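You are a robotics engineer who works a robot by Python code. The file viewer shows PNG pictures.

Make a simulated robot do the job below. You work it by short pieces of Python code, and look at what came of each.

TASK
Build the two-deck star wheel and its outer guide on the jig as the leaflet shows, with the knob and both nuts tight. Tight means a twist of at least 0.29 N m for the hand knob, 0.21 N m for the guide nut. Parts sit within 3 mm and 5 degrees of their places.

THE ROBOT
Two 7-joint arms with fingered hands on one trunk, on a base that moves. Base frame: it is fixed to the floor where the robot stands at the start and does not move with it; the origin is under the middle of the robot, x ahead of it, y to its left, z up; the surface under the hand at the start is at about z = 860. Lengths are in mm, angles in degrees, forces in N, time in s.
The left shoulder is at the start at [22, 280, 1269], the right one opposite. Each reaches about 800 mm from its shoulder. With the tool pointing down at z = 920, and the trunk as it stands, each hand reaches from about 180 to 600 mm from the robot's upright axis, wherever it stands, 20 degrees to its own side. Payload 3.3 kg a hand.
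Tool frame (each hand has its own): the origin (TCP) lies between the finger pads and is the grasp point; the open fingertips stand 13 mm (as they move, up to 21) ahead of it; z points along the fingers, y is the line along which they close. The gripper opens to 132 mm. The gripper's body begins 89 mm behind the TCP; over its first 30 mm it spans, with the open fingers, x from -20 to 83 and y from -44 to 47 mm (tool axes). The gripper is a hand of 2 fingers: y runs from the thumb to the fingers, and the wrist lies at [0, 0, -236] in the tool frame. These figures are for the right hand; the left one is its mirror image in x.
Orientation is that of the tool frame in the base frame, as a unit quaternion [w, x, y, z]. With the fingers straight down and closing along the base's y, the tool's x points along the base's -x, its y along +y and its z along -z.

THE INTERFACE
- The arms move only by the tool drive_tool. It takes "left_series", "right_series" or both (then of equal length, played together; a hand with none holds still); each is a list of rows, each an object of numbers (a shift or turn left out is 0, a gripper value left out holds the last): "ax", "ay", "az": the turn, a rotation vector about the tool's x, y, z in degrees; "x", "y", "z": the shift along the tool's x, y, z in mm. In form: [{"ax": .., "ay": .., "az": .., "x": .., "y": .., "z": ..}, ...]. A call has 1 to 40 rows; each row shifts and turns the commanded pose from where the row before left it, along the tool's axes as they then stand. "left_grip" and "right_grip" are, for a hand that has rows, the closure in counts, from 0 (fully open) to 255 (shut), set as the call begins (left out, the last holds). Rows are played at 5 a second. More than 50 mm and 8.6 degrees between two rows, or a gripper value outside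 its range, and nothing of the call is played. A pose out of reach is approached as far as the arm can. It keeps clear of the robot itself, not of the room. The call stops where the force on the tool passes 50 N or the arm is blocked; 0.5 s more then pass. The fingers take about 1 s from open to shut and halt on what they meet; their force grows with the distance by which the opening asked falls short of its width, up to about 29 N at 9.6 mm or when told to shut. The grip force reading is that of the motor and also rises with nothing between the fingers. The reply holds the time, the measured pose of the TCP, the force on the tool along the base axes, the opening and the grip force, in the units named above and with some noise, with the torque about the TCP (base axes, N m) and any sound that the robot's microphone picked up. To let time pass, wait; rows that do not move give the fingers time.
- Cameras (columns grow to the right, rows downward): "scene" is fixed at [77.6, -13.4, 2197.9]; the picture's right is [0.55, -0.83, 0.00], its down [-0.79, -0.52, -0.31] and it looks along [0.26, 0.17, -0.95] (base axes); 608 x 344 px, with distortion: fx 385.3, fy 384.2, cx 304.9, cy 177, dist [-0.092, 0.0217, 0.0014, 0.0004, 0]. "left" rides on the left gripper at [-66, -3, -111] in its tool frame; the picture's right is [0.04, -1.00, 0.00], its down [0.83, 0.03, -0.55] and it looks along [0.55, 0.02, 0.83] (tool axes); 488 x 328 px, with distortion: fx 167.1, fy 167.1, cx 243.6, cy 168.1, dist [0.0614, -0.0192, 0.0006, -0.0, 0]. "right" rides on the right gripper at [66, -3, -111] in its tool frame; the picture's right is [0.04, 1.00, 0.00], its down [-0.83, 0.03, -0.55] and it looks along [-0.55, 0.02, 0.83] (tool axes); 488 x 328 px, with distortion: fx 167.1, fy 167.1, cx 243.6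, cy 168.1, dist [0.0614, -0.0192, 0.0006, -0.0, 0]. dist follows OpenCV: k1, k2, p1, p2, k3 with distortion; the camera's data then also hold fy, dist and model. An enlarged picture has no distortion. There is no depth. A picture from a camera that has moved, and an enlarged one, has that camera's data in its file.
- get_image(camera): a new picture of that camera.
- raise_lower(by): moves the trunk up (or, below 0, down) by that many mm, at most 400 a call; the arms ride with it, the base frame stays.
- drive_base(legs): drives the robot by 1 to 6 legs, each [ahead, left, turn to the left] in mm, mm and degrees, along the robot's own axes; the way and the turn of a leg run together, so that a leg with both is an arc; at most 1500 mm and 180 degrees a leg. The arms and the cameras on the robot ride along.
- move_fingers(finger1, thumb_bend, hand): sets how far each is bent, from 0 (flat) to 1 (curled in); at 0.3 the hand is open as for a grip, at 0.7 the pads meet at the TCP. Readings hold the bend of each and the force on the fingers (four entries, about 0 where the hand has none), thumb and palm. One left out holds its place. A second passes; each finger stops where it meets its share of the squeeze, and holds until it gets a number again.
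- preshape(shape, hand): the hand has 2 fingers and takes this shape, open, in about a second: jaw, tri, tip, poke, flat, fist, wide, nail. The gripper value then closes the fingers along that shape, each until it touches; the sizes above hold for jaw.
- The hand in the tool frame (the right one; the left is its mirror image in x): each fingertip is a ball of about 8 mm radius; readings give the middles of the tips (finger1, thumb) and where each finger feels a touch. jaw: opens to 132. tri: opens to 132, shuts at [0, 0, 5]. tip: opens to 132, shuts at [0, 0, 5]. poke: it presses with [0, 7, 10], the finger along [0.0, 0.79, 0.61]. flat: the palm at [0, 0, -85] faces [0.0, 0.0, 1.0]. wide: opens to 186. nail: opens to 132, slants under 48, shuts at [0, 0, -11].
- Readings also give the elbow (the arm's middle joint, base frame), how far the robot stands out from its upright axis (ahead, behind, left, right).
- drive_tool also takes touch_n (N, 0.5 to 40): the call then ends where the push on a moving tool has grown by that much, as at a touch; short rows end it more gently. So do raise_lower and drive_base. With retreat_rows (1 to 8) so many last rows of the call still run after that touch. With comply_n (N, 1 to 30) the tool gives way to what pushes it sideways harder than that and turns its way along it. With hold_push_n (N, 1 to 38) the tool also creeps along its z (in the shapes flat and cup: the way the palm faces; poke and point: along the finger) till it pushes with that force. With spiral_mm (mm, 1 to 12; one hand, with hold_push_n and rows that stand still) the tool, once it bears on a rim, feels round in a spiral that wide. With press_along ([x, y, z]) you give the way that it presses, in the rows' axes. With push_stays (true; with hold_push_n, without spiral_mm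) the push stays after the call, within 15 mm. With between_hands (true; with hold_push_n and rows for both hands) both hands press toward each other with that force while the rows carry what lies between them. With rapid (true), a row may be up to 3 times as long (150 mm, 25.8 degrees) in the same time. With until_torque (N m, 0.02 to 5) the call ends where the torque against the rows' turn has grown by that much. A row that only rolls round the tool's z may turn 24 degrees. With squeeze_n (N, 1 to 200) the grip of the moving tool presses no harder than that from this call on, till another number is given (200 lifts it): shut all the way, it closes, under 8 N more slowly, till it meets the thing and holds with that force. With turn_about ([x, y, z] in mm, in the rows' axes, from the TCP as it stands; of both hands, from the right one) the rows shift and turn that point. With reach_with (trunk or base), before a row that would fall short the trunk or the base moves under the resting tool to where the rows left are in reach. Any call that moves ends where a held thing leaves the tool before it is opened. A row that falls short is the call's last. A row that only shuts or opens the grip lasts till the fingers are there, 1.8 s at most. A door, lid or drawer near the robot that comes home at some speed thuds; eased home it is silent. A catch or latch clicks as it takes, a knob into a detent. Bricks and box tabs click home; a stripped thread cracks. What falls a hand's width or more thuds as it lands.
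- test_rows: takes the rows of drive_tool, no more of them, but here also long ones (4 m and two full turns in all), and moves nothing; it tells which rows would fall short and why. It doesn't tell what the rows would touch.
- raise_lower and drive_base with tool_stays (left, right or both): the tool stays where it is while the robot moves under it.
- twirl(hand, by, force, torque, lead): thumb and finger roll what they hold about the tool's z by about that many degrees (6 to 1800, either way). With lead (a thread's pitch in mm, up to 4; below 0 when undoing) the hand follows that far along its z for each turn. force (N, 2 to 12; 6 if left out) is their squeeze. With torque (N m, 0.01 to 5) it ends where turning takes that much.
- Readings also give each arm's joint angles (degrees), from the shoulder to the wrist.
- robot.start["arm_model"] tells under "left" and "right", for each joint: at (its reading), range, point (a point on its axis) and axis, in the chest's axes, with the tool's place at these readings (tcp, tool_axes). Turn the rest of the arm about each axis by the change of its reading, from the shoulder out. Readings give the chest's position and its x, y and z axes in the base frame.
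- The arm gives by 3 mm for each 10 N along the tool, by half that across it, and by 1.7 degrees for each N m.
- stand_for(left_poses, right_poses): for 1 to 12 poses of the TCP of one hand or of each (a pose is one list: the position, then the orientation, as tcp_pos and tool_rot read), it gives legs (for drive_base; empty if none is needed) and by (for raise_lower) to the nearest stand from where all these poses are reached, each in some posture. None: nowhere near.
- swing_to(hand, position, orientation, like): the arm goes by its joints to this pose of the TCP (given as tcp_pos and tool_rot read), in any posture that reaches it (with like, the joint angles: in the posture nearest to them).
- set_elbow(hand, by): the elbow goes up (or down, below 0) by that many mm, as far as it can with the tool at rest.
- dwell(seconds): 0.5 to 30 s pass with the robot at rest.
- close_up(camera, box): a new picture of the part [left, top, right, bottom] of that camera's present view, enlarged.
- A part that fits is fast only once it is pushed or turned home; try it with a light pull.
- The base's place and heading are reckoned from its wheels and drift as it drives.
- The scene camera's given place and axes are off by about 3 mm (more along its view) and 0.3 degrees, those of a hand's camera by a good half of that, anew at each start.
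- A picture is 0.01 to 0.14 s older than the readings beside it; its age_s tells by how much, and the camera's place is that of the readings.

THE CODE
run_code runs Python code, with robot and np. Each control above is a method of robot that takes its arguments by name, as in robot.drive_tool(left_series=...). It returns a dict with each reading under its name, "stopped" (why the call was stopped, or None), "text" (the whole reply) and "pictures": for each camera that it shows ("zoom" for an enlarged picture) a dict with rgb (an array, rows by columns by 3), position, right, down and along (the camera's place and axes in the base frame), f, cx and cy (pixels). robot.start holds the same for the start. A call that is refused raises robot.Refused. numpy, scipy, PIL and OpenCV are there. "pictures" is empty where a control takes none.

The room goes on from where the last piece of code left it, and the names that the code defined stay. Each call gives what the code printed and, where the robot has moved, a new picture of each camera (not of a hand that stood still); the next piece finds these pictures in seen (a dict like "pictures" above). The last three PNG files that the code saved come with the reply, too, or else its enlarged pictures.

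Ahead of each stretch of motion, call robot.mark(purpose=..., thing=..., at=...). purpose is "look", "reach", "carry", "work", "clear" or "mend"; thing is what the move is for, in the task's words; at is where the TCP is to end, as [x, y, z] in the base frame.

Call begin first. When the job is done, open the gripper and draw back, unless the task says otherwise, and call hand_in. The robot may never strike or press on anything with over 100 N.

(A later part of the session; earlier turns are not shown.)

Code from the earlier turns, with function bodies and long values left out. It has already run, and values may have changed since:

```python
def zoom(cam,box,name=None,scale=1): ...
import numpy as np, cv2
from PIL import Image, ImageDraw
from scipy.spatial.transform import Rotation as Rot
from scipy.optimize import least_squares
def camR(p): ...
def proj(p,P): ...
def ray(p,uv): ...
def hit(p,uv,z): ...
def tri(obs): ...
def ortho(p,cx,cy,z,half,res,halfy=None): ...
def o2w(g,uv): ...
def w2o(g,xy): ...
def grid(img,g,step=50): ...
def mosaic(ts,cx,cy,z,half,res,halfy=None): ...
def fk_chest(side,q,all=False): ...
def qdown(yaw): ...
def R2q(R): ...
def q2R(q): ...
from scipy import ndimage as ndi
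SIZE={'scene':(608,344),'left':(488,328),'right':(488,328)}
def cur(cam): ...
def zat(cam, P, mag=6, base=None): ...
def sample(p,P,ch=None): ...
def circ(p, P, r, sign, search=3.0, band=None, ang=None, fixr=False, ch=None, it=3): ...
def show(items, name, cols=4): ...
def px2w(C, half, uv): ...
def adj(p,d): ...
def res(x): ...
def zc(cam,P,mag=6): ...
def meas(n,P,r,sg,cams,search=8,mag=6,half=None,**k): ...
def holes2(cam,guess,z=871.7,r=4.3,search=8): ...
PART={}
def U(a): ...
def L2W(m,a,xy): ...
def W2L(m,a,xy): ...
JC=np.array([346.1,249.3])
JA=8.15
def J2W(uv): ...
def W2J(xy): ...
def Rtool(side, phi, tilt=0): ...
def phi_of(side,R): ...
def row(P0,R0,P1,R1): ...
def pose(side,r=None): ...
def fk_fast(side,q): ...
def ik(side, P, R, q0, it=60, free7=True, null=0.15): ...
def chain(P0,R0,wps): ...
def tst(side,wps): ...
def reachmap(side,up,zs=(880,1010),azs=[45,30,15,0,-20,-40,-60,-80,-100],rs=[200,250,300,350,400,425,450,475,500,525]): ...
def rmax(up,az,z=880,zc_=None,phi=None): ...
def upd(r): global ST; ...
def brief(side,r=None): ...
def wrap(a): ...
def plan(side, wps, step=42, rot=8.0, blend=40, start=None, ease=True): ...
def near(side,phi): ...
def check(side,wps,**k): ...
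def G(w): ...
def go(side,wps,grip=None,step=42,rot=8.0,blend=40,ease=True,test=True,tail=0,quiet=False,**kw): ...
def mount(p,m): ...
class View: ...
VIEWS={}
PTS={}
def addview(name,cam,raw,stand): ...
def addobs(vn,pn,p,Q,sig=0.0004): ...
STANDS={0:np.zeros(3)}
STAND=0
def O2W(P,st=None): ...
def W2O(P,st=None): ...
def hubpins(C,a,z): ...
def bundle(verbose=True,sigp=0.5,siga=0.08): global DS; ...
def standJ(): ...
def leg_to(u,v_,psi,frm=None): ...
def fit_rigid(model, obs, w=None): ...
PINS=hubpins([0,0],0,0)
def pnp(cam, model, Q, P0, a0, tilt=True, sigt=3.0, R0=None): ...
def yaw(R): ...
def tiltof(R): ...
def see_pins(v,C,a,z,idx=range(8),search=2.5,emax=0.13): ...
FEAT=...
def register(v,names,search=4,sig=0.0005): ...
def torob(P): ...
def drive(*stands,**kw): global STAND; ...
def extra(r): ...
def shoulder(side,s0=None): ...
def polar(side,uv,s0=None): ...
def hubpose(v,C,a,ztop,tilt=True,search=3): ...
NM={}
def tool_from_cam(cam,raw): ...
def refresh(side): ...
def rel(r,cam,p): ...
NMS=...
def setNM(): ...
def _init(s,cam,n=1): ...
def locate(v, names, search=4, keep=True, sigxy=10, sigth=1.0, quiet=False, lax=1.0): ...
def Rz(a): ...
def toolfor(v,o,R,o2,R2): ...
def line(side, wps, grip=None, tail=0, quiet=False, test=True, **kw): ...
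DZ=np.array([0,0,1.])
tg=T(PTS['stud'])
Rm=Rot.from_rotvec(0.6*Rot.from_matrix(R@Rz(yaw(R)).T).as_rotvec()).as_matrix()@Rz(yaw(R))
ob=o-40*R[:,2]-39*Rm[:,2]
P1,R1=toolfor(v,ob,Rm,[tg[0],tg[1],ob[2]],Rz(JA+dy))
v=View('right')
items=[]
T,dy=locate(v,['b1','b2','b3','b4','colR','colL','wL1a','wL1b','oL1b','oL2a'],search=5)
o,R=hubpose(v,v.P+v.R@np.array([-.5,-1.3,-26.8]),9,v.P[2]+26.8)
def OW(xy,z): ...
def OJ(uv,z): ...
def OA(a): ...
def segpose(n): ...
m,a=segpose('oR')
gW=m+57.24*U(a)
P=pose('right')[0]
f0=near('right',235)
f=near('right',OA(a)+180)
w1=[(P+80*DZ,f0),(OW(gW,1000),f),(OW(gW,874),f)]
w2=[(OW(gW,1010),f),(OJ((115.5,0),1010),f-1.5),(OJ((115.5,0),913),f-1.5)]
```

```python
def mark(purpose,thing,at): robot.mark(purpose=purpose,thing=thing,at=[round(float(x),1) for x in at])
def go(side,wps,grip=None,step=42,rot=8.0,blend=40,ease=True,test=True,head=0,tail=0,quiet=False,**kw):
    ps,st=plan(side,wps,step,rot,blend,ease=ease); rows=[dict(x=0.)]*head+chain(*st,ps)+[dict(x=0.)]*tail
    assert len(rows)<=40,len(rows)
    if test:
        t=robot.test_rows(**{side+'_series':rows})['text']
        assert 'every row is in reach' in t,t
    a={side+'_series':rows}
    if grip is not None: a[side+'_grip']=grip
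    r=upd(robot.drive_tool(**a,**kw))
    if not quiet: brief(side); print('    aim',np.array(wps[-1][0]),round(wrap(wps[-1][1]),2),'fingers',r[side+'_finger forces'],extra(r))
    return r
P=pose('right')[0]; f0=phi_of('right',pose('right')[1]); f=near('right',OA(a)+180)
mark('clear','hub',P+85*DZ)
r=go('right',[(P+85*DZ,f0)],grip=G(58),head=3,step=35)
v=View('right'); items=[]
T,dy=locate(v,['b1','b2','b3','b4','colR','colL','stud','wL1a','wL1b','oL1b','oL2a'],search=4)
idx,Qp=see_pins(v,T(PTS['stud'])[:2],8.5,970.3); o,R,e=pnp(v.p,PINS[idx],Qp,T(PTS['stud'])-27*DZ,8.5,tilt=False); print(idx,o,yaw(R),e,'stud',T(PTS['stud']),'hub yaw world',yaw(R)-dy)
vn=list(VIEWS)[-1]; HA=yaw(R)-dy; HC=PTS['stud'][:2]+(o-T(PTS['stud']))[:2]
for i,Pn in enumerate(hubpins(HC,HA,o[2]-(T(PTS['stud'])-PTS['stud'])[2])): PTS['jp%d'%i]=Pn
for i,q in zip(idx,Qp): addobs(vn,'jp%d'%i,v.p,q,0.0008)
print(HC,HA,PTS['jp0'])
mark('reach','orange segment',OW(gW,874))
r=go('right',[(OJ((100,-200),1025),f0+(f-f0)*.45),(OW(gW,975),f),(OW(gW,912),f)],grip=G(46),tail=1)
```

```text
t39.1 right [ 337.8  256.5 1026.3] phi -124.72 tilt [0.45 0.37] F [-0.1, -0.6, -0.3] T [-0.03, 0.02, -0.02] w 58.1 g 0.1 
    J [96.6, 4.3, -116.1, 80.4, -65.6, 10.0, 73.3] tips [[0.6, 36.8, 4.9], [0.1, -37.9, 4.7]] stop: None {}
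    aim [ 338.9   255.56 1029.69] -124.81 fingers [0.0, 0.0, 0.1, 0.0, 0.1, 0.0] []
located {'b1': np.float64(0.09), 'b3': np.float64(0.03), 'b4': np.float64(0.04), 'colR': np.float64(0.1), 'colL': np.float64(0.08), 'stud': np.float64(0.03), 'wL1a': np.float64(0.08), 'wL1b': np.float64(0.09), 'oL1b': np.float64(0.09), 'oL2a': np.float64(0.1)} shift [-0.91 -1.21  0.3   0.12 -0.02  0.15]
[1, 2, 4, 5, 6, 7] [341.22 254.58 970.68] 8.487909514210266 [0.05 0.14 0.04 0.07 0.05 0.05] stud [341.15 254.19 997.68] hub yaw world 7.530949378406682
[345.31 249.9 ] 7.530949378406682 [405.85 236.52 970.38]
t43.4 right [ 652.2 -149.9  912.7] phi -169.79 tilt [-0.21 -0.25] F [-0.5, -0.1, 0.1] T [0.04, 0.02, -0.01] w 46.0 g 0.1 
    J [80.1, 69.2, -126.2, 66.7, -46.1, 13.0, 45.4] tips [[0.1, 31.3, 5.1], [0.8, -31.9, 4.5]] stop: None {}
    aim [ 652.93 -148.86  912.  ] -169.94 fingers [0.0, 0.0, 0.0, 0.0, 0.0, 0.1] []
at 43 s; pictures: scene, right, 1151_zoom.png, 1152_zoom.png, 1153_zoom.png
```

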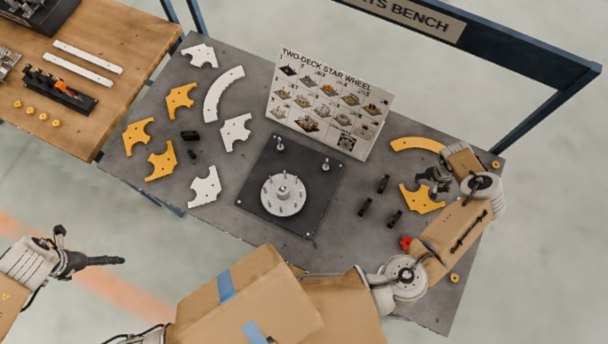

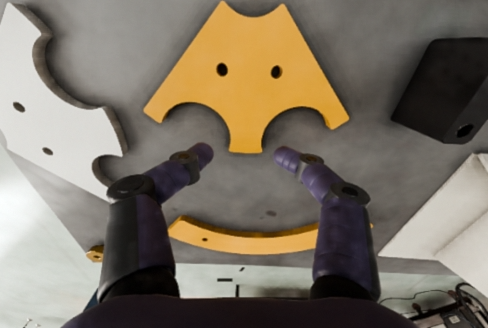

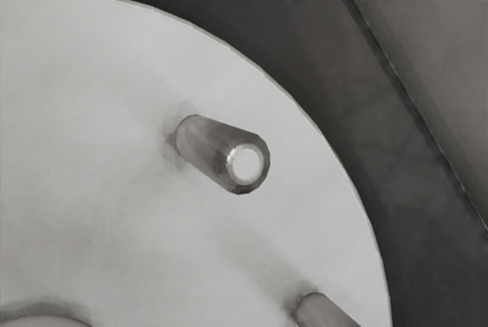

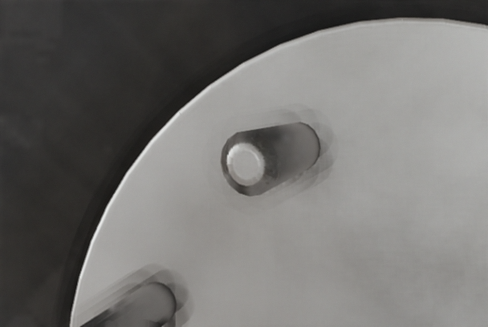

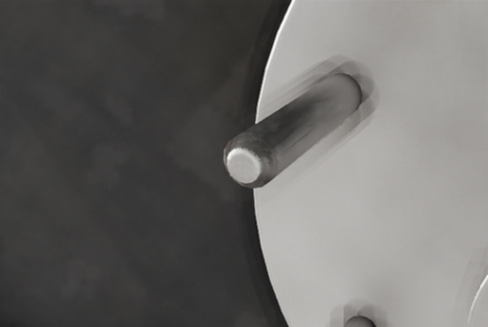

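```python
def arc(c,r,a0,a1,n,out,grp):
    t=np.radians(np.linspace(a0,a1,n)); D=np.stack([np.cos(t),np.sin(t),0*t],1); return [(np.array([c[0],c[1],c[2] if len(c)>2 else 0])+r*d,d*out,grp) for d in D]
def lin(p,q,n,nrm,grp): return [(np.r_[np.array(p)+(np.array(q)-p)*t,0],np.r_[nrm,0],grp) for t in np.linspace(0,1,n)]
def segmodel(rp):
    M=[]
    for s_ in (1,-1):
        M+=arc((58.26,21.2*s_),4.3,0,350,36,-1,0)
        M+=arc((115.5,47.85*s_),rp,180+22.5*s_-80,180+22.5*s_+80,30,-1,1)
        n=U(135*s_); M+=lin(33*U(45*s_)-.4*n,125*U(45*s_)-.4*n,24,n,2)
    M+=arc((0,0),27.6,-38,38,16,-1,3)+arc((0,0),130,-5.5,5.5,8,1,1)
    return [np.array([m[k] for m in M]) for k in range(3)]
def guidemodel(ri,ro):
    M=[]
    for s_ in (1,-1):
        M+=arc(182*U(30*s_),4.3,0,350,36,-1,0)
        n=U(46.2*s_+90*s_); M+=lin((ri+5)*U(46.2*s_),(ro-5)*U(46.2*s_),10,n,2)
    M+=arc((0,0),ri,-44,44,70,-1,1)+arc((0,0),ro,-44,44,70,1,3)
    return [np.array([m[k] for m in M]) for k in range(3)]
MOD={'o':segmodel(32.75),'w':segmodel(25.7),'oG':guidemodel(159.6,202),'wG':guidemodel(152.7,202.4)}
def cover(v,X,mag):
    # enlarged pictures that cover the points X
    W,H=SIZE[v.cam]; uv=proj(v.p,X); vis=np.array([v.sees(x,3) for x in X]); own=-np.ones(len(X),int); pics=[]
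    while (vis&(own<0)).any() and len(pics)<14:
        left=np.where(vis&(own<0))[0]; w,h=W/mag*.4,H/mag*.4
        cnt=[((np.abs(uv[left]-uv[i])<[w,h]).all(1)).sum() for i in left]; i=left[int(np.argmax(cnt))]
        sel=left[(np.abs(uv[left]-uv[i])<[w,h]).all(1)]; p=v.z(X[sel].mean(0),mag); q=proj(p,X); hh,ww=p['rgb'].shape[:2]
        ins=(q[:,0]>12)&(q[:,0]<ww-12)&(q[:,1]>12)&(q[:,1]<hh-12)&vis&(own<0)
        own[ins]=len(pics); vis[sel]&=ins[sel]; p['g']=[ndi.gaussian_filter(p['rgb'][...,c].astype(np.float32),0.7) for c in range(3)]; pics.append(p)
    return pics,own
def track(v,M,o,R,pivot=(0,0,0),mag=3,bands=(4,2,1,0.6,0.6),sigt=5,sigz=5,name=None,quiet=False,pics=None,sigoff=0.3):
    X,N,Gp=M; o=np.array(o,float); R=np.array(R); pivot=np.array(pivot,float); R00=R.copy(); z00=(o+R@pivot)[2]
    pics,own=cover(v,o+X@R.T,mag); off=np.zeros(Gp.max()+1); C=v.p['position']
    for band in bands:
        Xw=o+(X+N*off[Gp][:,None])@R.T; Nw=N@R.T; s_=np.arange(-band-.3,band+.3001,0.04 if band<1.5 else 0.1); E=np.full((len(X),3),np.nan); Wt=np.zeros(len(X))
        for k,p in enumerate(pics):
            ii=np.where(own==k)[0]
            if not len(ii): continue
            PP=Xw[ii,None]+Nw[ii,None]*s_[None,:,None]; uv=proj(p,PP); ds=s_[1]-s_[0]
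            Gr=np.sqrt(sum(ndi.gaussian_filter1d(ndi.map_coordinates(g_,[uv[...,1],uv[...,0]],order=1,mode='nearest'),0.12/ds,axis=1,order=1,mode='nearest')**2 for g_ in p['g']))/ds
            j=(Gr*np.exp(-.5*(s_/band)**2*0.5)).argmax(1); w=Gr[np.arange(len(ii)),j]; ok=(j>2)&(j<len(s_)-3)&(w>8)
            E[ii[ok]]=PP[np.arange(len(ii)),j][ok]; Wt[ii[ok]]=np.minimum(w[ok]/40,1)
        ok=~np.isnan(E[:,0]); D=E[ok]-C; D/=np.linalg.norm(D,axis=1,keepdims=True); pv=o+R@pivot
        def mk(x): Rn=Rot.from_rotvec(np.radians(x[3:6])).as_matrix()@R; return pv+x[:3]-Rn@pivot,Rn
        def rs(x):
            on,Rn=mk(x); n3=Rn[:,2]; Xn=on+(X[ok]+N[ok]*x[6:][Gp[ok]][:,None])@Rn.T; t=((Xn-C)@n3)/(D@n3); H_=C+D*t[:,None]
            return ((H_-Xn)*(N[ok]@Rn.T)).sum(1)
        def f(x):
            on,Rn=mk(x); return np.r_[rs(x)*np.sqrt(Wt[ok])/(0.08*max(1,band*1.5)),np.degrees((Rn[:,2]-R00[:,2])[:2])/sigt,((on+Rn@pivot)[2]-z00)/sigz,x[6:]/sigoff]
        so=least_squares(f,np.r_[np.zeros(6),off],loss='cauchy',f_scale=1.5); e=rs(so.x); o,R=mk(so.x); off=so.x[6:]
    inl=np.abs(e)<0.25
    if not quiet: print('track: inliers',[ '%d/%d'%((inl&(Gp[ok]==g_)).sum(),(Gp==g_).sum()) for g_ in range(len(off))],'rms %.3f'%np.sqrt((e[inl]**2).mean()),'off',off,'pivot',o+R@pivot,'yaw %.2f'%yaw(R),'tilt',tiltof(R))
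    if name:
        c=o+X.mean(0)@R.T; half=np.abs((X-X.mean(0))@R.T)[:,:2].max()+8; res_=2*half/900
        img,g=mosaic(pics,c[0],c[1],c[2],half,res_); im=Image.fromarray(img); d=ImageDraw.Draw(im); Xw=o+(X+N*off[Gp][:,None])@R.T; Xw=C+(Xw-C)*((c[2]-C[2])/(Xw[:,2]-C[2]))[:,None]
        good=np.zeros(len(X),bool); good[np.where(ok)[0][inl]]=True
        for u,gd in zip(w2o(g,Xw[:,:2]),good): d.ellipse([u[0]-1,u[1]-1,u[0]+1,u[1]+1],fill=(0,200,0) if gd else (255,0,0))
        im.save(name)
    return o,R
def segworld(n):
    m,a=segpose(n); off=58.26 if n[1]!='G' else 157.6
    return OW(m-off*U(a),PTS[n+'a'][2]),Rz(OA(a))
v=View('right'); items=[]
T,dy=locate(v,['oRa','oRb','wRa','wRb','oGa','oGb'],search=4)
o,R=segworld('oR'); o=o+T(PTS['oRa'])-W2O(PTS['oRa'])
o,R=track(v,MOD['o'],o,R,pivot=(115.5,0,0),name='a.png'); print(v.P,v.R.T@(o+R@[115.5,0,0]-v.P))
```

```text
located {'oRa': np.float64(0.05), 'oRb': np.float64(0.12), 'wRa': np.float64(0.08), 'wRb': np.float64(0.07), 'oGb': np.float64(0.12)} shift [-0.07  1.55  0.31  0.   -0.01 -0.07]
track: inliers ['72/72', '65/68', '48/48', '15/16'] rms 0.030 off [-0.17 -0.19 -0.09 -0.34] pivot [ 652.82 -147.13  871.68] yaw 10.25 tilt [-0.1 -0.1]
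[ 650.37 -150.34  912.19] [-3.12  2.9  40.49]
at 43 s; pictures: a.png
```

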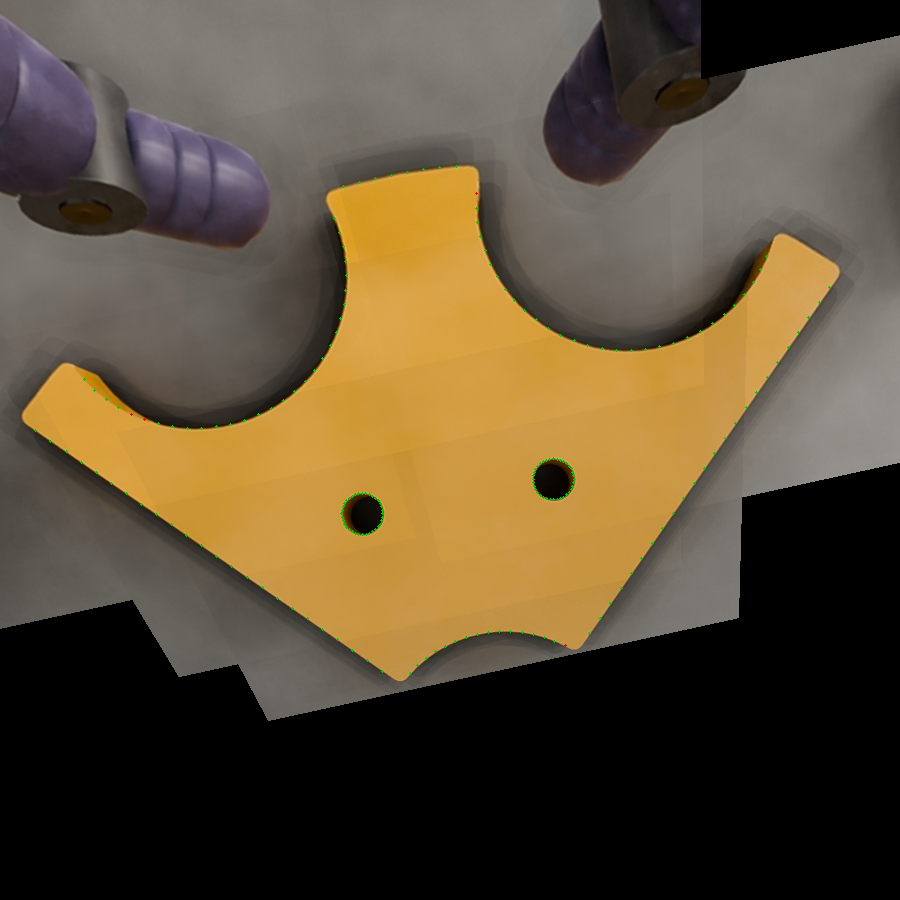

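```python
def segmodel(rp):
    M=[]
    for s_ in (1,-1):
        M+=arc((58.26,21.2*s_),4.47,0,350,36,-1,0)
        M+=arc((115.5,47.85*s_),rp,180+22.5*s_-80,180+22.5*s_+80,30,-1,1)
        n=U(135*s_); M+=lin(33*U(45*s_)-.5*n,125*U(45*s_)-.5*n,24,n,2)
    M+=arc((0,0),27.95,-38,38,16,-1,3)+arc((0,0),129.9,-5.5,5.5,8,1,1)
    return [np.array([m[k] for m in M]) for k in range(3)]
MOD['o']=segmodel(32.95); MOD['w']=segmodel(25.9)
NMS['right']+=[np.r_[66,-3,-112.3,np.mean(NMS['right'],0)[3:]]]*10; NMS['left']+=[np.r_[-66,-3,-112.3,np.mean(NMS['left'],0)[3:]]]*10; setNM(); print(NM['right'][0])
v=View('right'); gp=o+R@[114.5,0,0]; Rt=Rtool('right',yaw(R)+180); zt=gp[2]-10+13
r=line('right',[([gp[0],gp[1],zt+22],Rt,2),([gp[0],gp[1],zt+5],Rt,3),([gp[0],gp[1],zt-3],Rt,5)],touch_n=2.5)
v=View('right'); print(v.drift)
o,R=track(v,MOD['o'],o,R,pivot=(115.5,0,0)); print(v.P,v.R.T@(o+R@[115.5,0,0]-v.P))
```

```text
[  65.97   -2.93 -112.29]
t46.1 right [ 652.9 -146.6  875.3] phi -169.79 tilt [-0.21 -0.25] F [0.2, -0.2, 1.3] T [0.02, 0.0, -0.01] w 46.0 g 0.1 
    J [70.7, 63.2, -125.1, 58.0, -39.1, 16.8, 47.2] tips [[0.1, 31.3, 5.1], [0.8, -31.9, 4.5]] stop: None {}
    fingers [0.5, 0.0, 0.0, 0.1, 0.0, 0.1] None []
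[ 2.33  0.32 -1.56]
track: inliers ['72/72', '68/68', '38/48', '0/16'] rms 0.035 off [-0.03  0.03 -0.05  0.  ] pivot [ 655.17 -146.85  871.1 ] yaw 10.28 tilt [0.06 0.  ]
[ 655.23 -146.28  873.74] [ 0.15 -0.54  2.65]
at 46 s; pictures: scene, right, 1176_zoom.png, 1177_zoom.png, 1178_zoom.png
```

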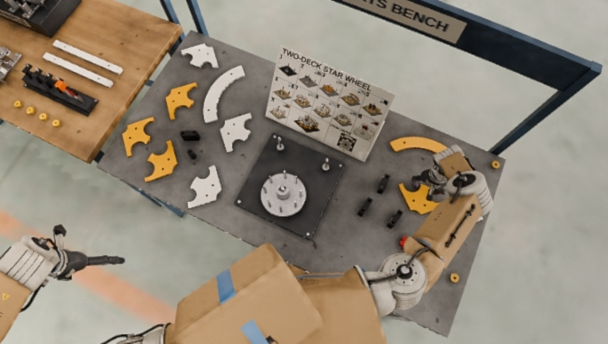

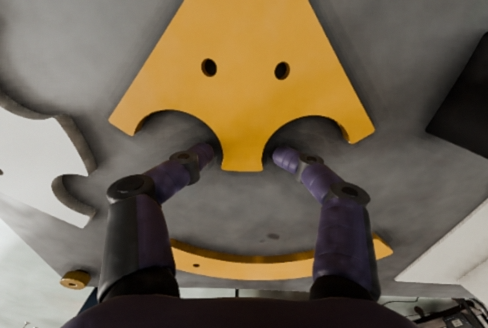

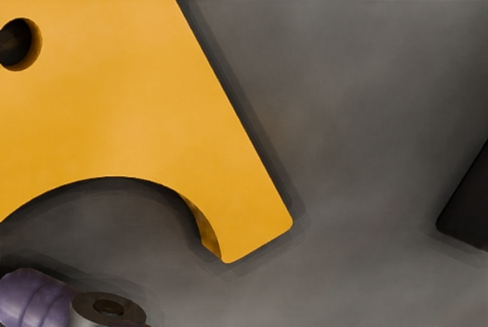

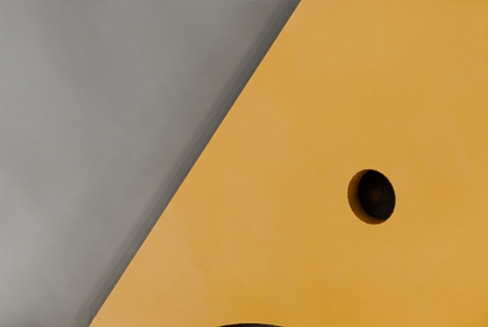

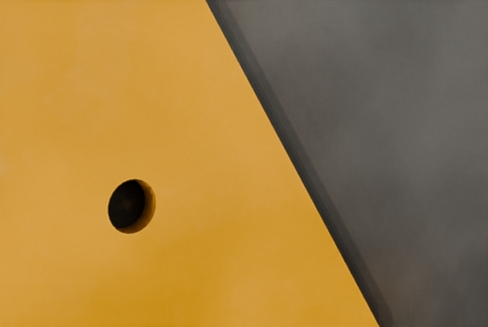

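```python
r=upd(robot.drive_tool(right_series=[dict(z=0.8)]+[dict(x=0.)]*6,right_grip=255)); brief('right'); print(r.get('right_touch'),r['right_finger forces'],r.get('right_mean force'))
v=View('right'); o,R=track(v,MOD['o'],o,R,pivot=(115.5,0,0)); print(v.R.T@(o+R@[115.5,0,0]-v.P))
def inhand(v,o,R): return v.R.T@(o-v.P),v.R.T@R
def fromhand(v,h): return v.P+v.R@h[0],v.R@h[1]
H=inhand(v,o,R)
mark('carry','orange segment',OJ((114.5,0),914))
r=upd(robot.drive_tool(right_series=[dict(z=-4.)]*4)); brief('right'); print(r.get('right_touch'),r['right_finger forces'])
v=View('right'); o,R=track(v,MOD['o'],*fromhand(v,H),pivot=(115.5,0,0),bands=(8,5,3,2,1,.6),sigt=15,name='a.png'); print(v.R.T@(o+R@[115.5,0,0]-v.P))
```

```text
t48.3 right [ 653.9 -147.4  873.6] phi -169.79 tilt [-0.22 -0.13] F [-0.1, -0.5, -0.8] T [0.03, -0.02, -0.02] w 26.8 g 29.0 
    J [70.5, 62.9, -125.1, 57.4, -38.9, 17.2, 47.1] tips [[-0.1, 21.1, 4.4], [-0.6, -18.2, 3.4]] stop: None {}
[[0.4, 17.0, 4.0], [0.2, -13.6, 4.4]] [27.6, 0.1, 0.1, 0.1, 27.4, 0.0] [-0.26, -0.17, 0.74]
track: inliers ['72/72', '61/68', '41/48', '0/16'] rms 0.035 off [-0.02  0.01 -0.05  0.  ] pivot [ 654.31 -144.32  871.72] yaw 10.58 tilt [-0.15  0.22]
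[0.23 2.08 1.46]
t49.4 right [ 654.1 -145.7  890.6] phi -169.79 tilt [-0.09 -0.24] F [0.8, 0.2, -1.4] T [0.0, -0.06, 0.02] w 26.8 g 29.3 
    J [74.2, 65.5, -124.9, 61.4, -42.1, 15.1, 46.2] tips [[-0.1, 21.1, 4.4], [-0.6, -18.2, 3.4]] stop: None {}
[[-0.7, 17.4, 3.1], [-0.4, -12.9, 4.6]] [27.1, 0.0, 0.0, 0.0, 27.2, 0.0]
track: inliers ['72/72', '63/68', '41/48', '0/16'] rms 0.035 off [-0.03 -0.01 -0.06  0.  ] pivot [ 652.82 -144.3   888.09] yaw 10.57 tilt [-6.13 -0.59]
[0.32 2.07 1.44]
at 49 s; pictures: scene, right, a.png
```

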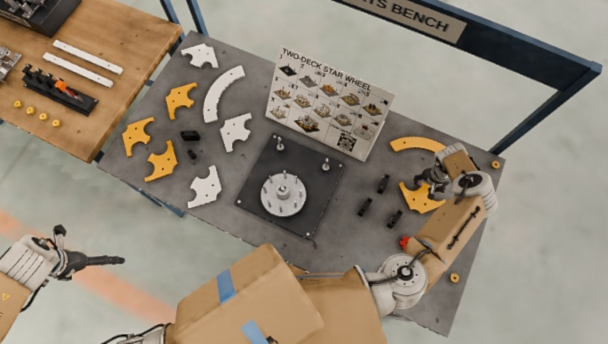

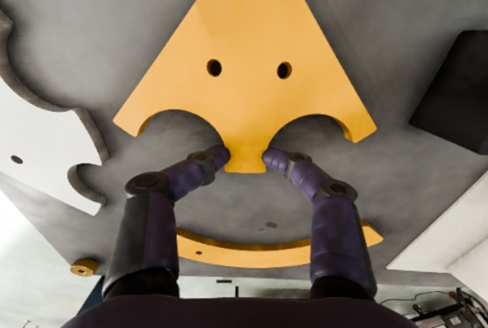

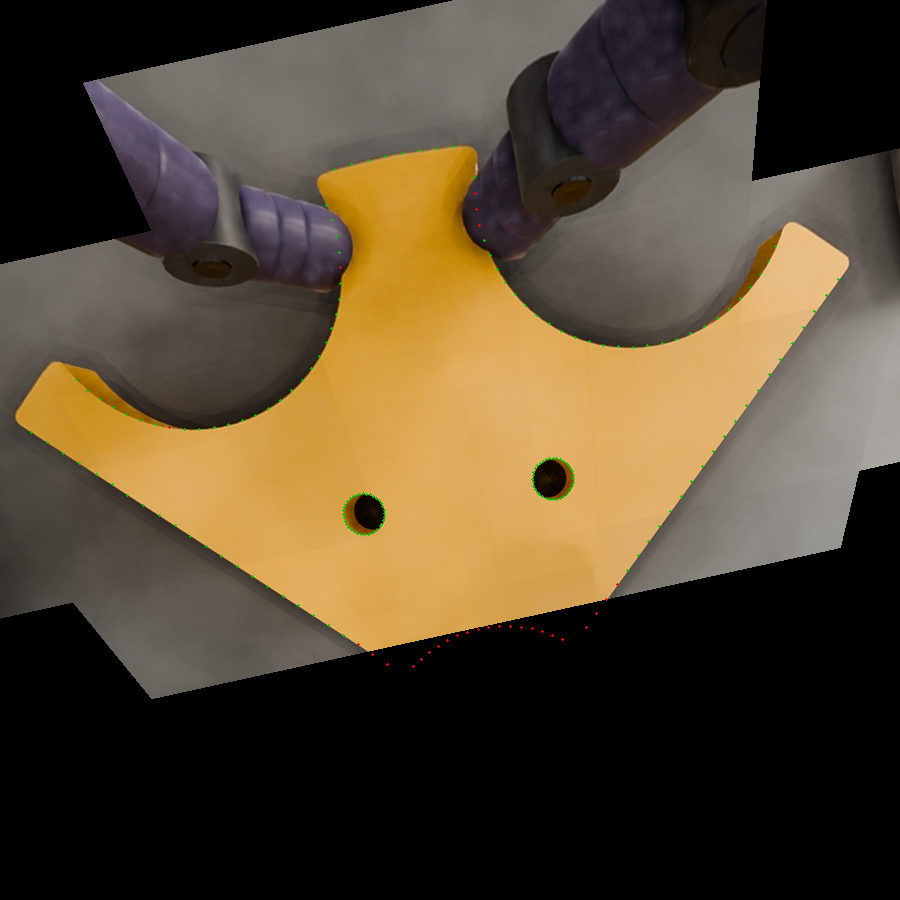

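```python
H=inhand(v,o,R)
r=upd(robot.dwell(seconds=1)); brief('right'); print(r.get('right_touch'),r['right_finger forces'],r.get('right_mean force'))
v=View('right'); o,R=track(v,MOD['o'],*fromhand(v,H),pivot=(115.5,0,0),bands=(8,5,3,2,1,.6),sigt=15); print(v.R.T@(o+R@[115.5,0,0]-v.P))
zoom('right',[150,110,340,237],'a.png',2)
```

```text
t50.4 right [ 653.9 -146.   890.3] phi -169.79 tilt [-0.21 -0.25] F [0.6, -0.3, -1.3] T [0.01, -0.03, 0.02] w 26.8 g 28.6 
    J [74.1, 65.5, -124.9, 61.3, -42.1, 15.2, 46.2] tips [[-0.1, 21.1, 4.4], [-0.6, -18.2, 3.4]] stop: None {}
[[-0.2, 17.0, 3.9], [-0.2, -13.3, 3.3]] [27.1, 0.1, 0.0, 0.1, 27.3, 0.0] [0.18, 0.15, -0.8]
track: inliers ['72/72', '62/68', '43/48', '0/16'] rms 0.032 off [-0.03 -0.02 -0.05  0.  ] pivot [ 652.61 -144.61  887.76] yaw 10.57 tilt [-6.26 -0.5 ]
[0.35 2.06 1.54]
at 50 s; pictures: scene, a.png
```

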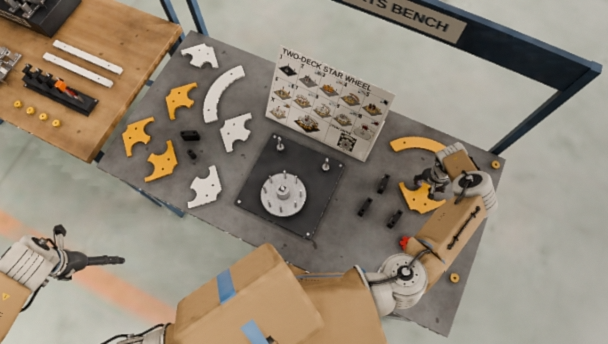

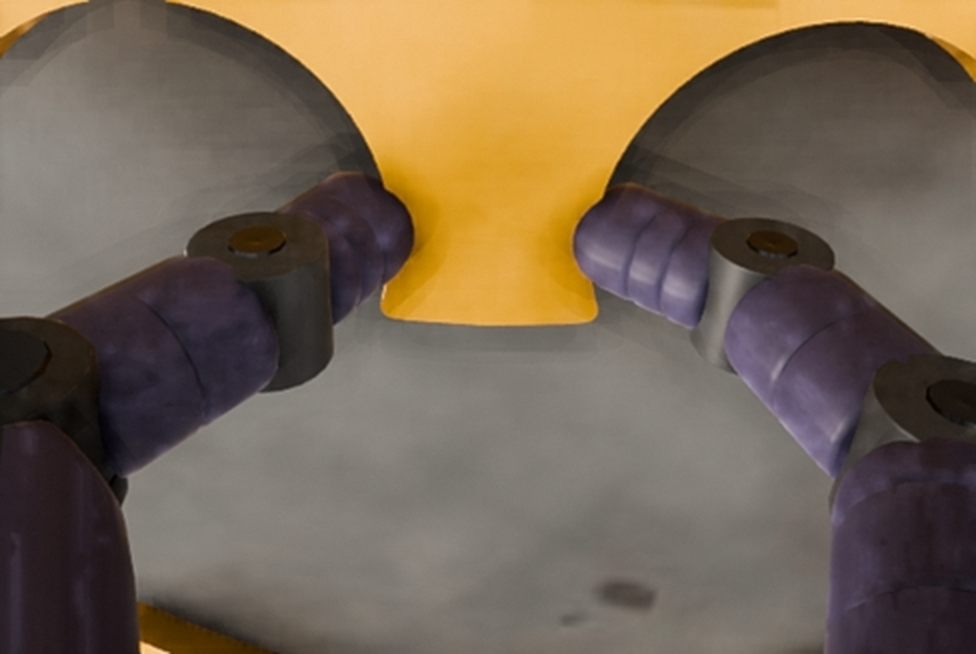

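```python
def split(side,R):
    # R = Rtool(phi) @ exp(tilt), tilt about tool x,y
    f=phi_of(side,R)
    for i in range(3):
        w=Rot.from_matrix(Rtool(side,f).T@R).as_rotvec(); f-=np.degrees(w[2])
    return f,np.degrees(Rot.from_matrix(Rtool(side,f).T@R).as_rotvec()[:2])
def join(side,f,t): return Rtool(side,f)@Rot.from_rotvec(np.radians([t[0],t[1],0])).as_matrix()
def plan(side,wps,step=42,rot=8.0,blend=40,start=None,ease=True):
    # wps: [(P,phi[,tilt])]
    P0,R0=start or pose(side); f0,t0=split(side,R0)
    K=np.array([np.r_[P0,f0,t0]]+[np.r_[np.asarray(w[0],float),w[1],w[2] if len(w)>2 else (0,0)] for w in wps])
    pts=[K[0]]
    for i in range(1,len(K)-1):
        a,b,c=K[i-1],K[i],K[i+1]; la=np.linalg.norm((b-a)[:3]); lc=np.linalg.norm((c-b)[:3])
        s=b+(a-b)*min(.5,blend/max(la,1e-6)); e=b+(c-b)*min(.5,blend/max(lc,1e-6))
        for t in np.linspace(0,1,12): pts.append((1-t)**2*s+2*t*(1-t)*b+t*t*e)
    pts.append(K[-1]); pts=np.array(pts); d=np.diff(pts,axis=0)
    c=np.r_[0,np.cumsum(np.maximum(np.linalg.norm(d[:,:3],axis=1)/step,np.linalg.norm(d[:,3:],axis=1)/rot)+1e-9)]
    T=c[-1]
    if ease and T>4: n=int(np.ceil(T+2)); w=np.ones(n); w[:2]=[.3,.7]; w[-2:]=[.7,.3]
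    elif ease and T>1.2: n=int(np.ceil(T+1.1)); w=np.ones(n); w[0]=.5; w[-1]=.4
    else: n=max(1,int(np.ceil(T))); w=np.ones(n)
    s=np.cumsum(w)/w.sum()*T
    Q=np.stack([np.interp(s,c,pts[:,k]) for k in range(6)],1)
    return [(q[:3],join(side,q[3],q[4:])) for q in Q],(P0,R0)
def holdpose(side,H,o2,R2,fnear):
    Rt=R2@H[1].T; Pt=np.asarray(o2)-Rt@H[0]; f,t=split(side,Rt); return Pt,fnear+wrap(f-fnear),t
H=inhand(v,o,R)
ZPIN=PTS['jp0'][2]
def slot(k,ztop): return OW(HC,ztop),Rz(OA(HA+90*k))
P=pose('right')[0]; f0=phi_of('right',pose('right')[1])
Ph,fh,th=holdpose('right',H,*slot(0,ZPIN+10+12),f0); print(Ph,fh,th)
wps=[(np.r_[P[:2],1000],f0),(np.r_[P[:2]+[-40,60],1025],f0),(np.r_[Ph[:2],1025],fh,th),(Ph,fh,th)]
print(check('right',wps)); print(check('right',wps+[(Ph-80*DZ,fh,th)]))
```

```text
[457.2  270.48 993.86] -171.98240523874736 [-0.42  6.41]
(True, 'every row is in reach', 17)
(False, 'right hand would fall short: row 17, 18 (row 17: joint 3 at its end (1 is at the shoulder); short by 6.0 mm and 0.0 degrees; another posture of the arm reaches the last pose; with reach_with the robot looks for a place from which the rows are in reach)', 18)
at 50 s; pictures: scene
```

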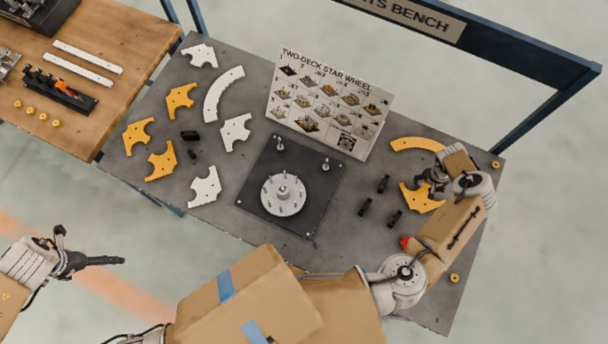

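```python
S=(-358,-155,45); print(polar('right',(140,0),S),polar('right',W2J(gW),S))
r=drive(S,tool_stays='right'); brief('right')
v=View('right'); items=[]
o,R=track(v,MOD['o'],*fromhand(v,H),pivot=(115.5,0,0),bands=(8,5,3,2,1,.6),sigt=15); H=inhand(v,o,R); print(v.R.T@(o+R@[115.5,0,0]-v.P))
T,dy=locate(v,['wRa','wRb','oGa','oGb'],search=8)
def rebase(v):
    # takes this view's shift into the stand's estimate
    A=np.array([np.r_[JC+d,900] for d in [(0,0),(150,0),(0,150)]]); c=O2W(v.P); A=A-[*JC,0]+[c[0],c[1],0]
    o_,a_,e_=fit_rigid(v.T(A)[:,:2]-JC,A); STANDS[STAND]=np.r_[o_-JC,a_]
rebase(v); print(STANDS[STAND])
```

```text
(441, 4) (403, -60)
legs [[47.27 12.8   2.36]]
stand [-354.89 -156.48   45.14] None t 52.4 [361.0, 305.0, 548.0, 685.0] []
t52.4 right [ 654.1 -145.4  891.2] phi -169.79 tilt [-0.23 -0.02] F [0.7, -0.2, -0.8] T [-0.02, -0.05, -0.01] w 26.8 g 28.9 
    J [71.5, 77.9, -124.0, 70.8, -38.6, 11.4, 43.5] tips [[-0.1, 21.1, 4.4], [-0.6, -18.2, 3.4]] stop: None {}
track: inliers ['72/72', '60/68', '43/48', '0/16'] rms 0.028 off [-0.03 -0.01 -0.05  0.  ] pivot [ 653.78 -144.42  888.42] yaw 10.42 tilt [-6.69 -0.86]
[0.34 1.99 1.62]
located {'wRa': np.float64(0.01), 'oGb': np.float64(0.02)} shift [ 1.41  2.84  0.35 -0.01 -0.01 -0.09]
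[ 1.03 -9.18 -0.71]
at 52 s; pictures: scene, left, 1218_zoom.png, 1219_zoom.png, 1220_zoom.png
```

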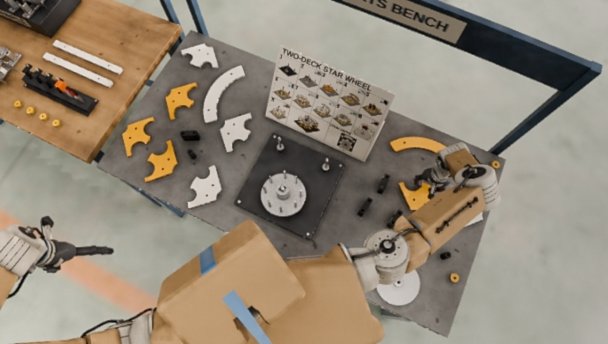

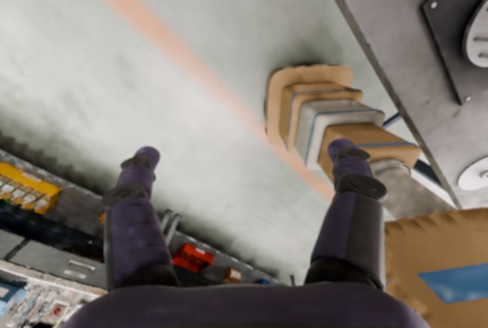

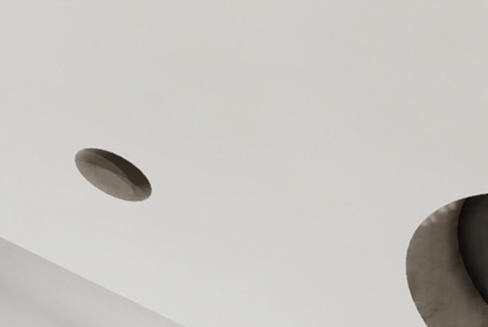

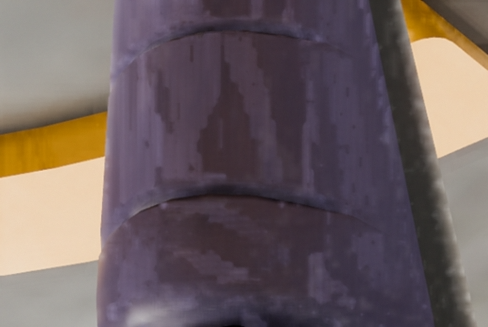

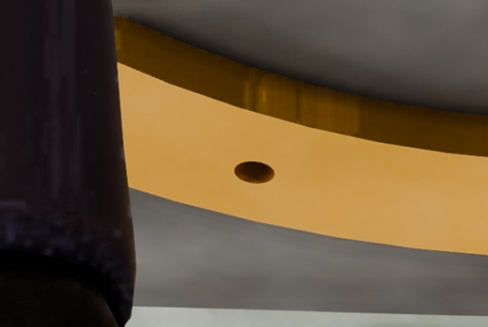

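```python
P=pose('right')[0]; f0=phi_of('right',pose('right')[1])
Ph,fh,th=holdpose('right',H,*slot(0,ZPIN+10+12),f0); print(Ph,fh,th)
wps=[(np.r_[P[:2]+[-10,15],990],f0),(np.r_[P[:2]+[-70,140],1022],f0),(np.r_[Ph[:2],1022],fh,th),(Ph,fh,th)]
print(check('right',wps+[(Ph-80*DZ,fh,th)]))
r=go('right',wps,step=32,tail=1)
v=View('right'); items=[]
o,R=track(v,MOD['o'],*fromhand(v,H),pivot=(115.5,0,0),bands=(8,5,3,2,1,.6),sigt=15); H=inhand(v,o,R); print(v.R.T@(o+R@[115.5,0,0]-v.P),split('right',H[1]@np.diag([1,1,1.]))[1] if 0 else '')
JP=['jp%d'%i for i in range(8)]; FEAT['postR']=(3,-1); FEAT['postL']=(3,-1)
T,dy=locate(v,['b1','b2','b3','b4','colR','colL','stud']+JP,search=4)
show(items,'a.png',6)
zoom('right',[150,0,340,127],'b.png',2)
```

```text
[459.27 273.72 993.94] -172.03677307776275 [-0.39  6.94]
(True, 'every row is in reach', 18)
t57.4 right [459.9 273.8 993.6] phi -171.70 tilt [-6.73 -0.49] F [0.0, 0.0, -0.5] T [0.0, 0.0, 0.0] w 26.7 g 29.3 
    J [89.1, 20.5, -112.4, 67.3, -67.4, 14.2, 94.5] tips [[-0.1, 21.1, 4.4], [-0.6, -18.2, 3.4]] stop: None {}
    aim [459.27 273.72 993.94] -172.04 fingers [26.9, 0.0, 0.1, 0.1, 27.1, 0.0] []
track: inliers ['72/72', '57/68', '43/48', '0/16'] rms 0.043 off [-0.06 -0.02 -0.01  0.  ] pivot [459.09 277.66 991.13] yaw 7.82 tilt [-8.14 -1.16]
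[0.06 1.9  1.55] 
located {'b3': np.float64(0.08), 'colR': np.float64(0.09), 'colL': np.float64(0.04)} shift [-2.8  -0.95 -0.57 -0.02  0.01  0.23]
at 57 s; pictures: scene, right, b.png
```

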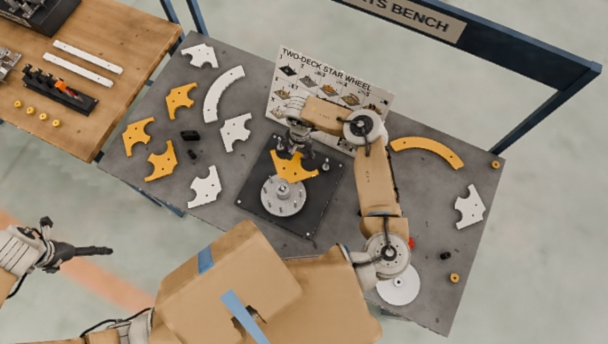

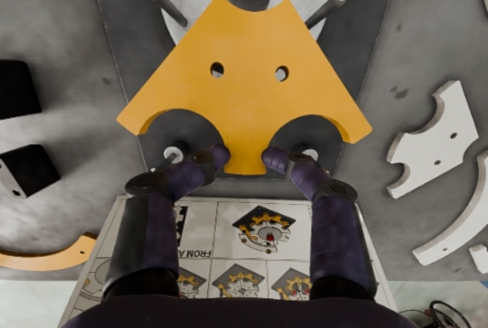

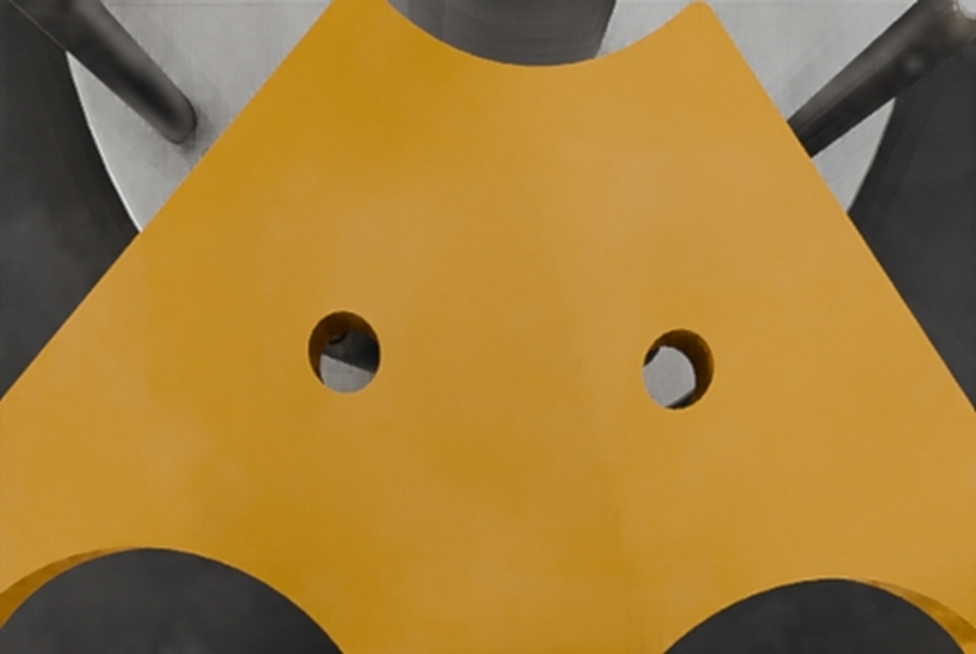

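```python
def overlay(p,circles,name,scale=2,lines=()):
    im=Image.fromarray(p['rgb']).resize((p['rgb'].shape[1]*scale,p['rgb'].shape[0]*scale),Image.LANCZOS); d=ImageDraw.Draw(im)
    for Q,r_,col in circles:
        th=np.linspace(0,2*np.pi,48)
        for u in (proj(p,np.array(Q)+r_*np.stack([np.cos(th),np.sin(th),0*th],-1))+.5)*scale-.5: d.ellipse([u[0]-.7,u[1]-.7,u[0]+.7,u[1]+.7],fill=col)
    im.save(name)
def pincirc(T,zb=901.3): 
    return [(T(PTS[n]),2.5,(255,0,0)) for n in JP]+[(T(np.r_[PTS[n][:2],zb]),3.75,(0,255,0)) for n in JP]+[(T(np.r_[HC,zb]),78,(0,255,255)),(T(np.r_[HC,zb]),22,(0,255,255))]
p=v.fix(zoom('right',[130,0,360,154])); overlay(p,pincirc(T),'a.png',3)
def holes_low(o,R,th=10): return np.array([o+R@[58.26,s_*21.2,-th] for s_ in(-1,1)])
hl=holes_low(o,R); pn=np.array([T(PTS['jp0']),T(PTS['jp1'])]); print(hl,pn,hl-pn)
```

```text
[[407.28 249.16 973.01]
 [401.51 291.16 973.04]] [[402.18 245.26 969.83]
 [395.93 287.2  969.81]] [[5.09 3.9  3.18]
 [5.57 3.96 3.23]]
at 57 s; pictures: a.png
```

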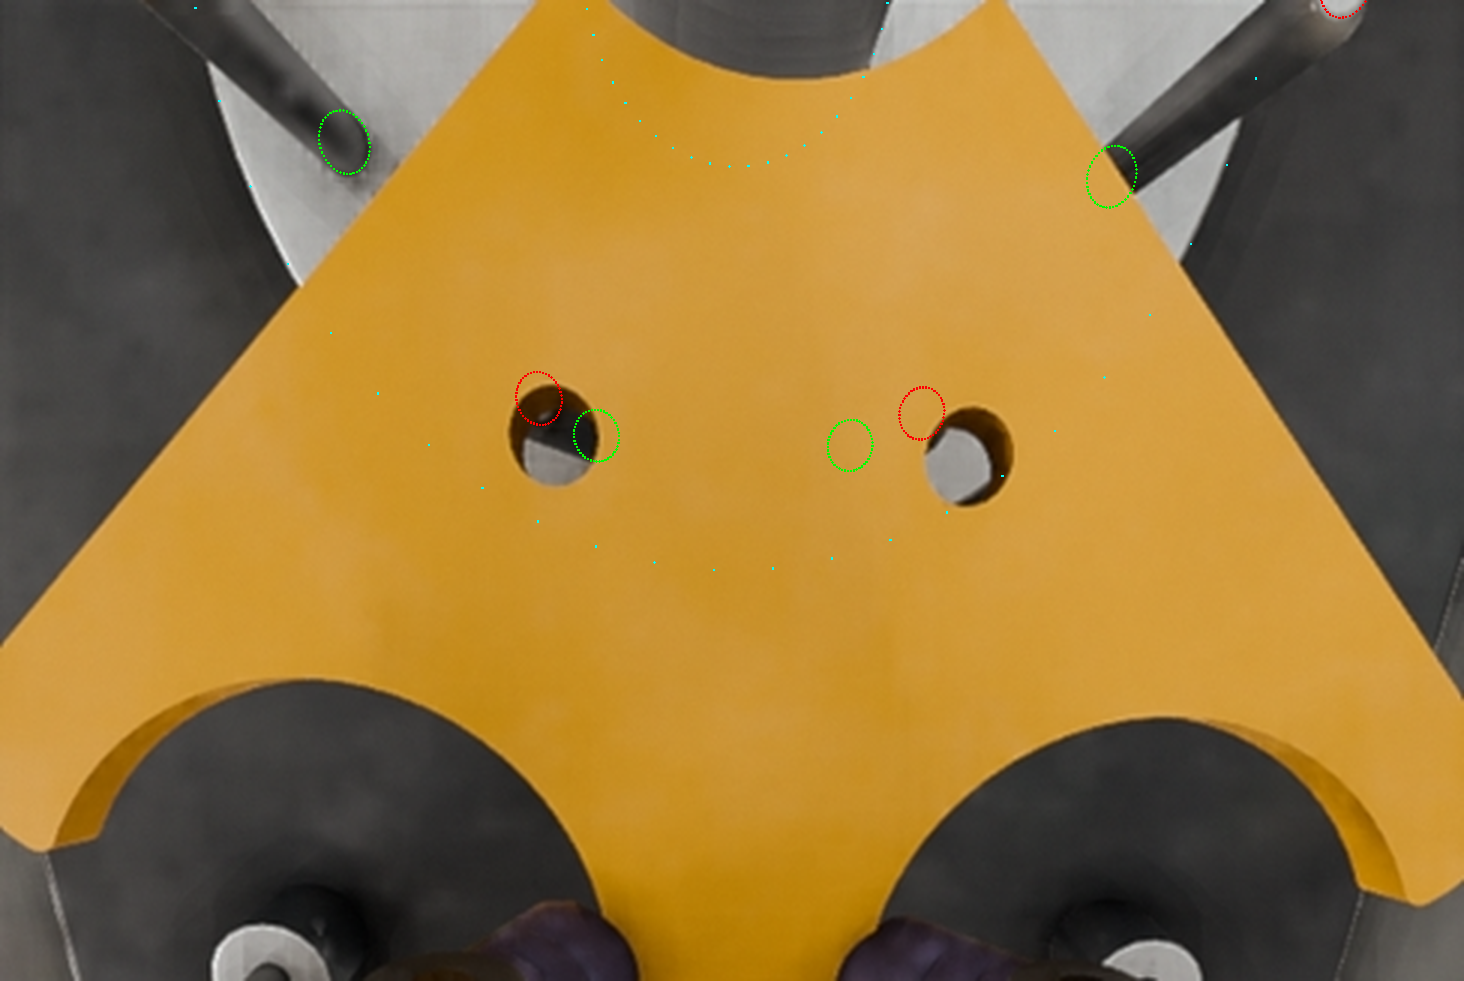

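```python
def seg_align(v,o,R,T,k,gap,level=1.0,th=10):
    hl=holes_low(o,R,th); pn=np.array([T(PTS['jp%d'%(2*k)]),T(PTS['jp%d'%(2*k+1)])])
    ang=lambda A:np.degrees(np.arctan2((A[1]-A[0])[1],(A[1]-A[0])[0])); da=wrap(ang(pn)-ang(hl))
    w=np.cross(R[:,2],DZ); D=Rz(da)@Rot.from_rotvec(w/np.linalg.norm(w)*np.arcsin(np.linalg.norm(w))*level).as_matrix()
    print('holes - pins',(hl-pn).round(2).tolist(),'turn %.2f'%da)
    return pn.mean(0)+gap*DZ+D@(v.P-hl.mean(0)),D@v.R,(hl-pn).mean(0)
P1,R1,_=seg_align(v,o,R,T,0,3.0,level=0.75)
r=line('right',[(P1,R1,5)],tail=1)
def look_seg(side,kind,H,feats,name=None,quiet=False,bands=(6,4,2,1,.6)):
    global items
    v=View(side); items=[]
    o,R=track(v,MOD[kind],*fromhand(v,H),pivot=(115.5,0,0) if len(kind)==1 else (180,0,0),bands=bands,sigt=15,name=name); H=inhand(v,o,R)
    print('   sag in hand',np.degrees(H[1][:2,2]),'drift',v.drift)
    T,dy=locate(v,feats,search=4) if feats else (None,None)
    return v,o,R,H,T
JF=['b1','b2','b3','b4','colR','colL','stud']
v,o,R,H,T=look_seg('right','o',H,JF+JP)
P1,R1,_=seg_align(v,o,R,T,0,3.0)
p=v.fix(zoom('right',[130,0,360,154])); overlay(p,pincirc(T),'a.png',3)
```

```text
holes - pins [[5.09, 3.9, 3.18], [5.57, 3.96, 3.23]] turn 0.65
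t58.8 right [455.7 270.5 988.5] phi -171.52 tilt [-12.91  -1.41] F [0.0, -0.4, 0.0] T [0.02, -0.01, 0.03] w 26.7 g 28.8 
    J [87.3, 19.7, -113.3, 59.8, -67.2, 22.7, 88.3] tips [[-0.1, 21.1, 4.4], [-0.6, -18.2, 3.4]] stop: None {}
    fingers [26.8, 0.0, 0.1, 0.0, 27.2, 0.0] None []
track: inliers ['34/72', '48/68', '47/48', '12/16'] rms 0.101 off [ 1.09 -0.87  1.05  1.38] pivot [455.52 273.31 984.38] yaw 8.05 tilt [-2.4  -0.37]
   sag in hand [15.34  0.42] drift [-0.52  0.85 -2.17]
located {'b4': np.float64(0.53), 'jp2': np.float64(0.64), 'jp7': np.float64(0.25)} shift [-2.6  -2.97  1.33  1.19 -1.05 -0.43]
holes - pins [[-0.11, 0.2, 1.66], [-0.27, 0.18, 0.92]] turn -0.23
at 59 s; pictures: scene, right, a.png
```

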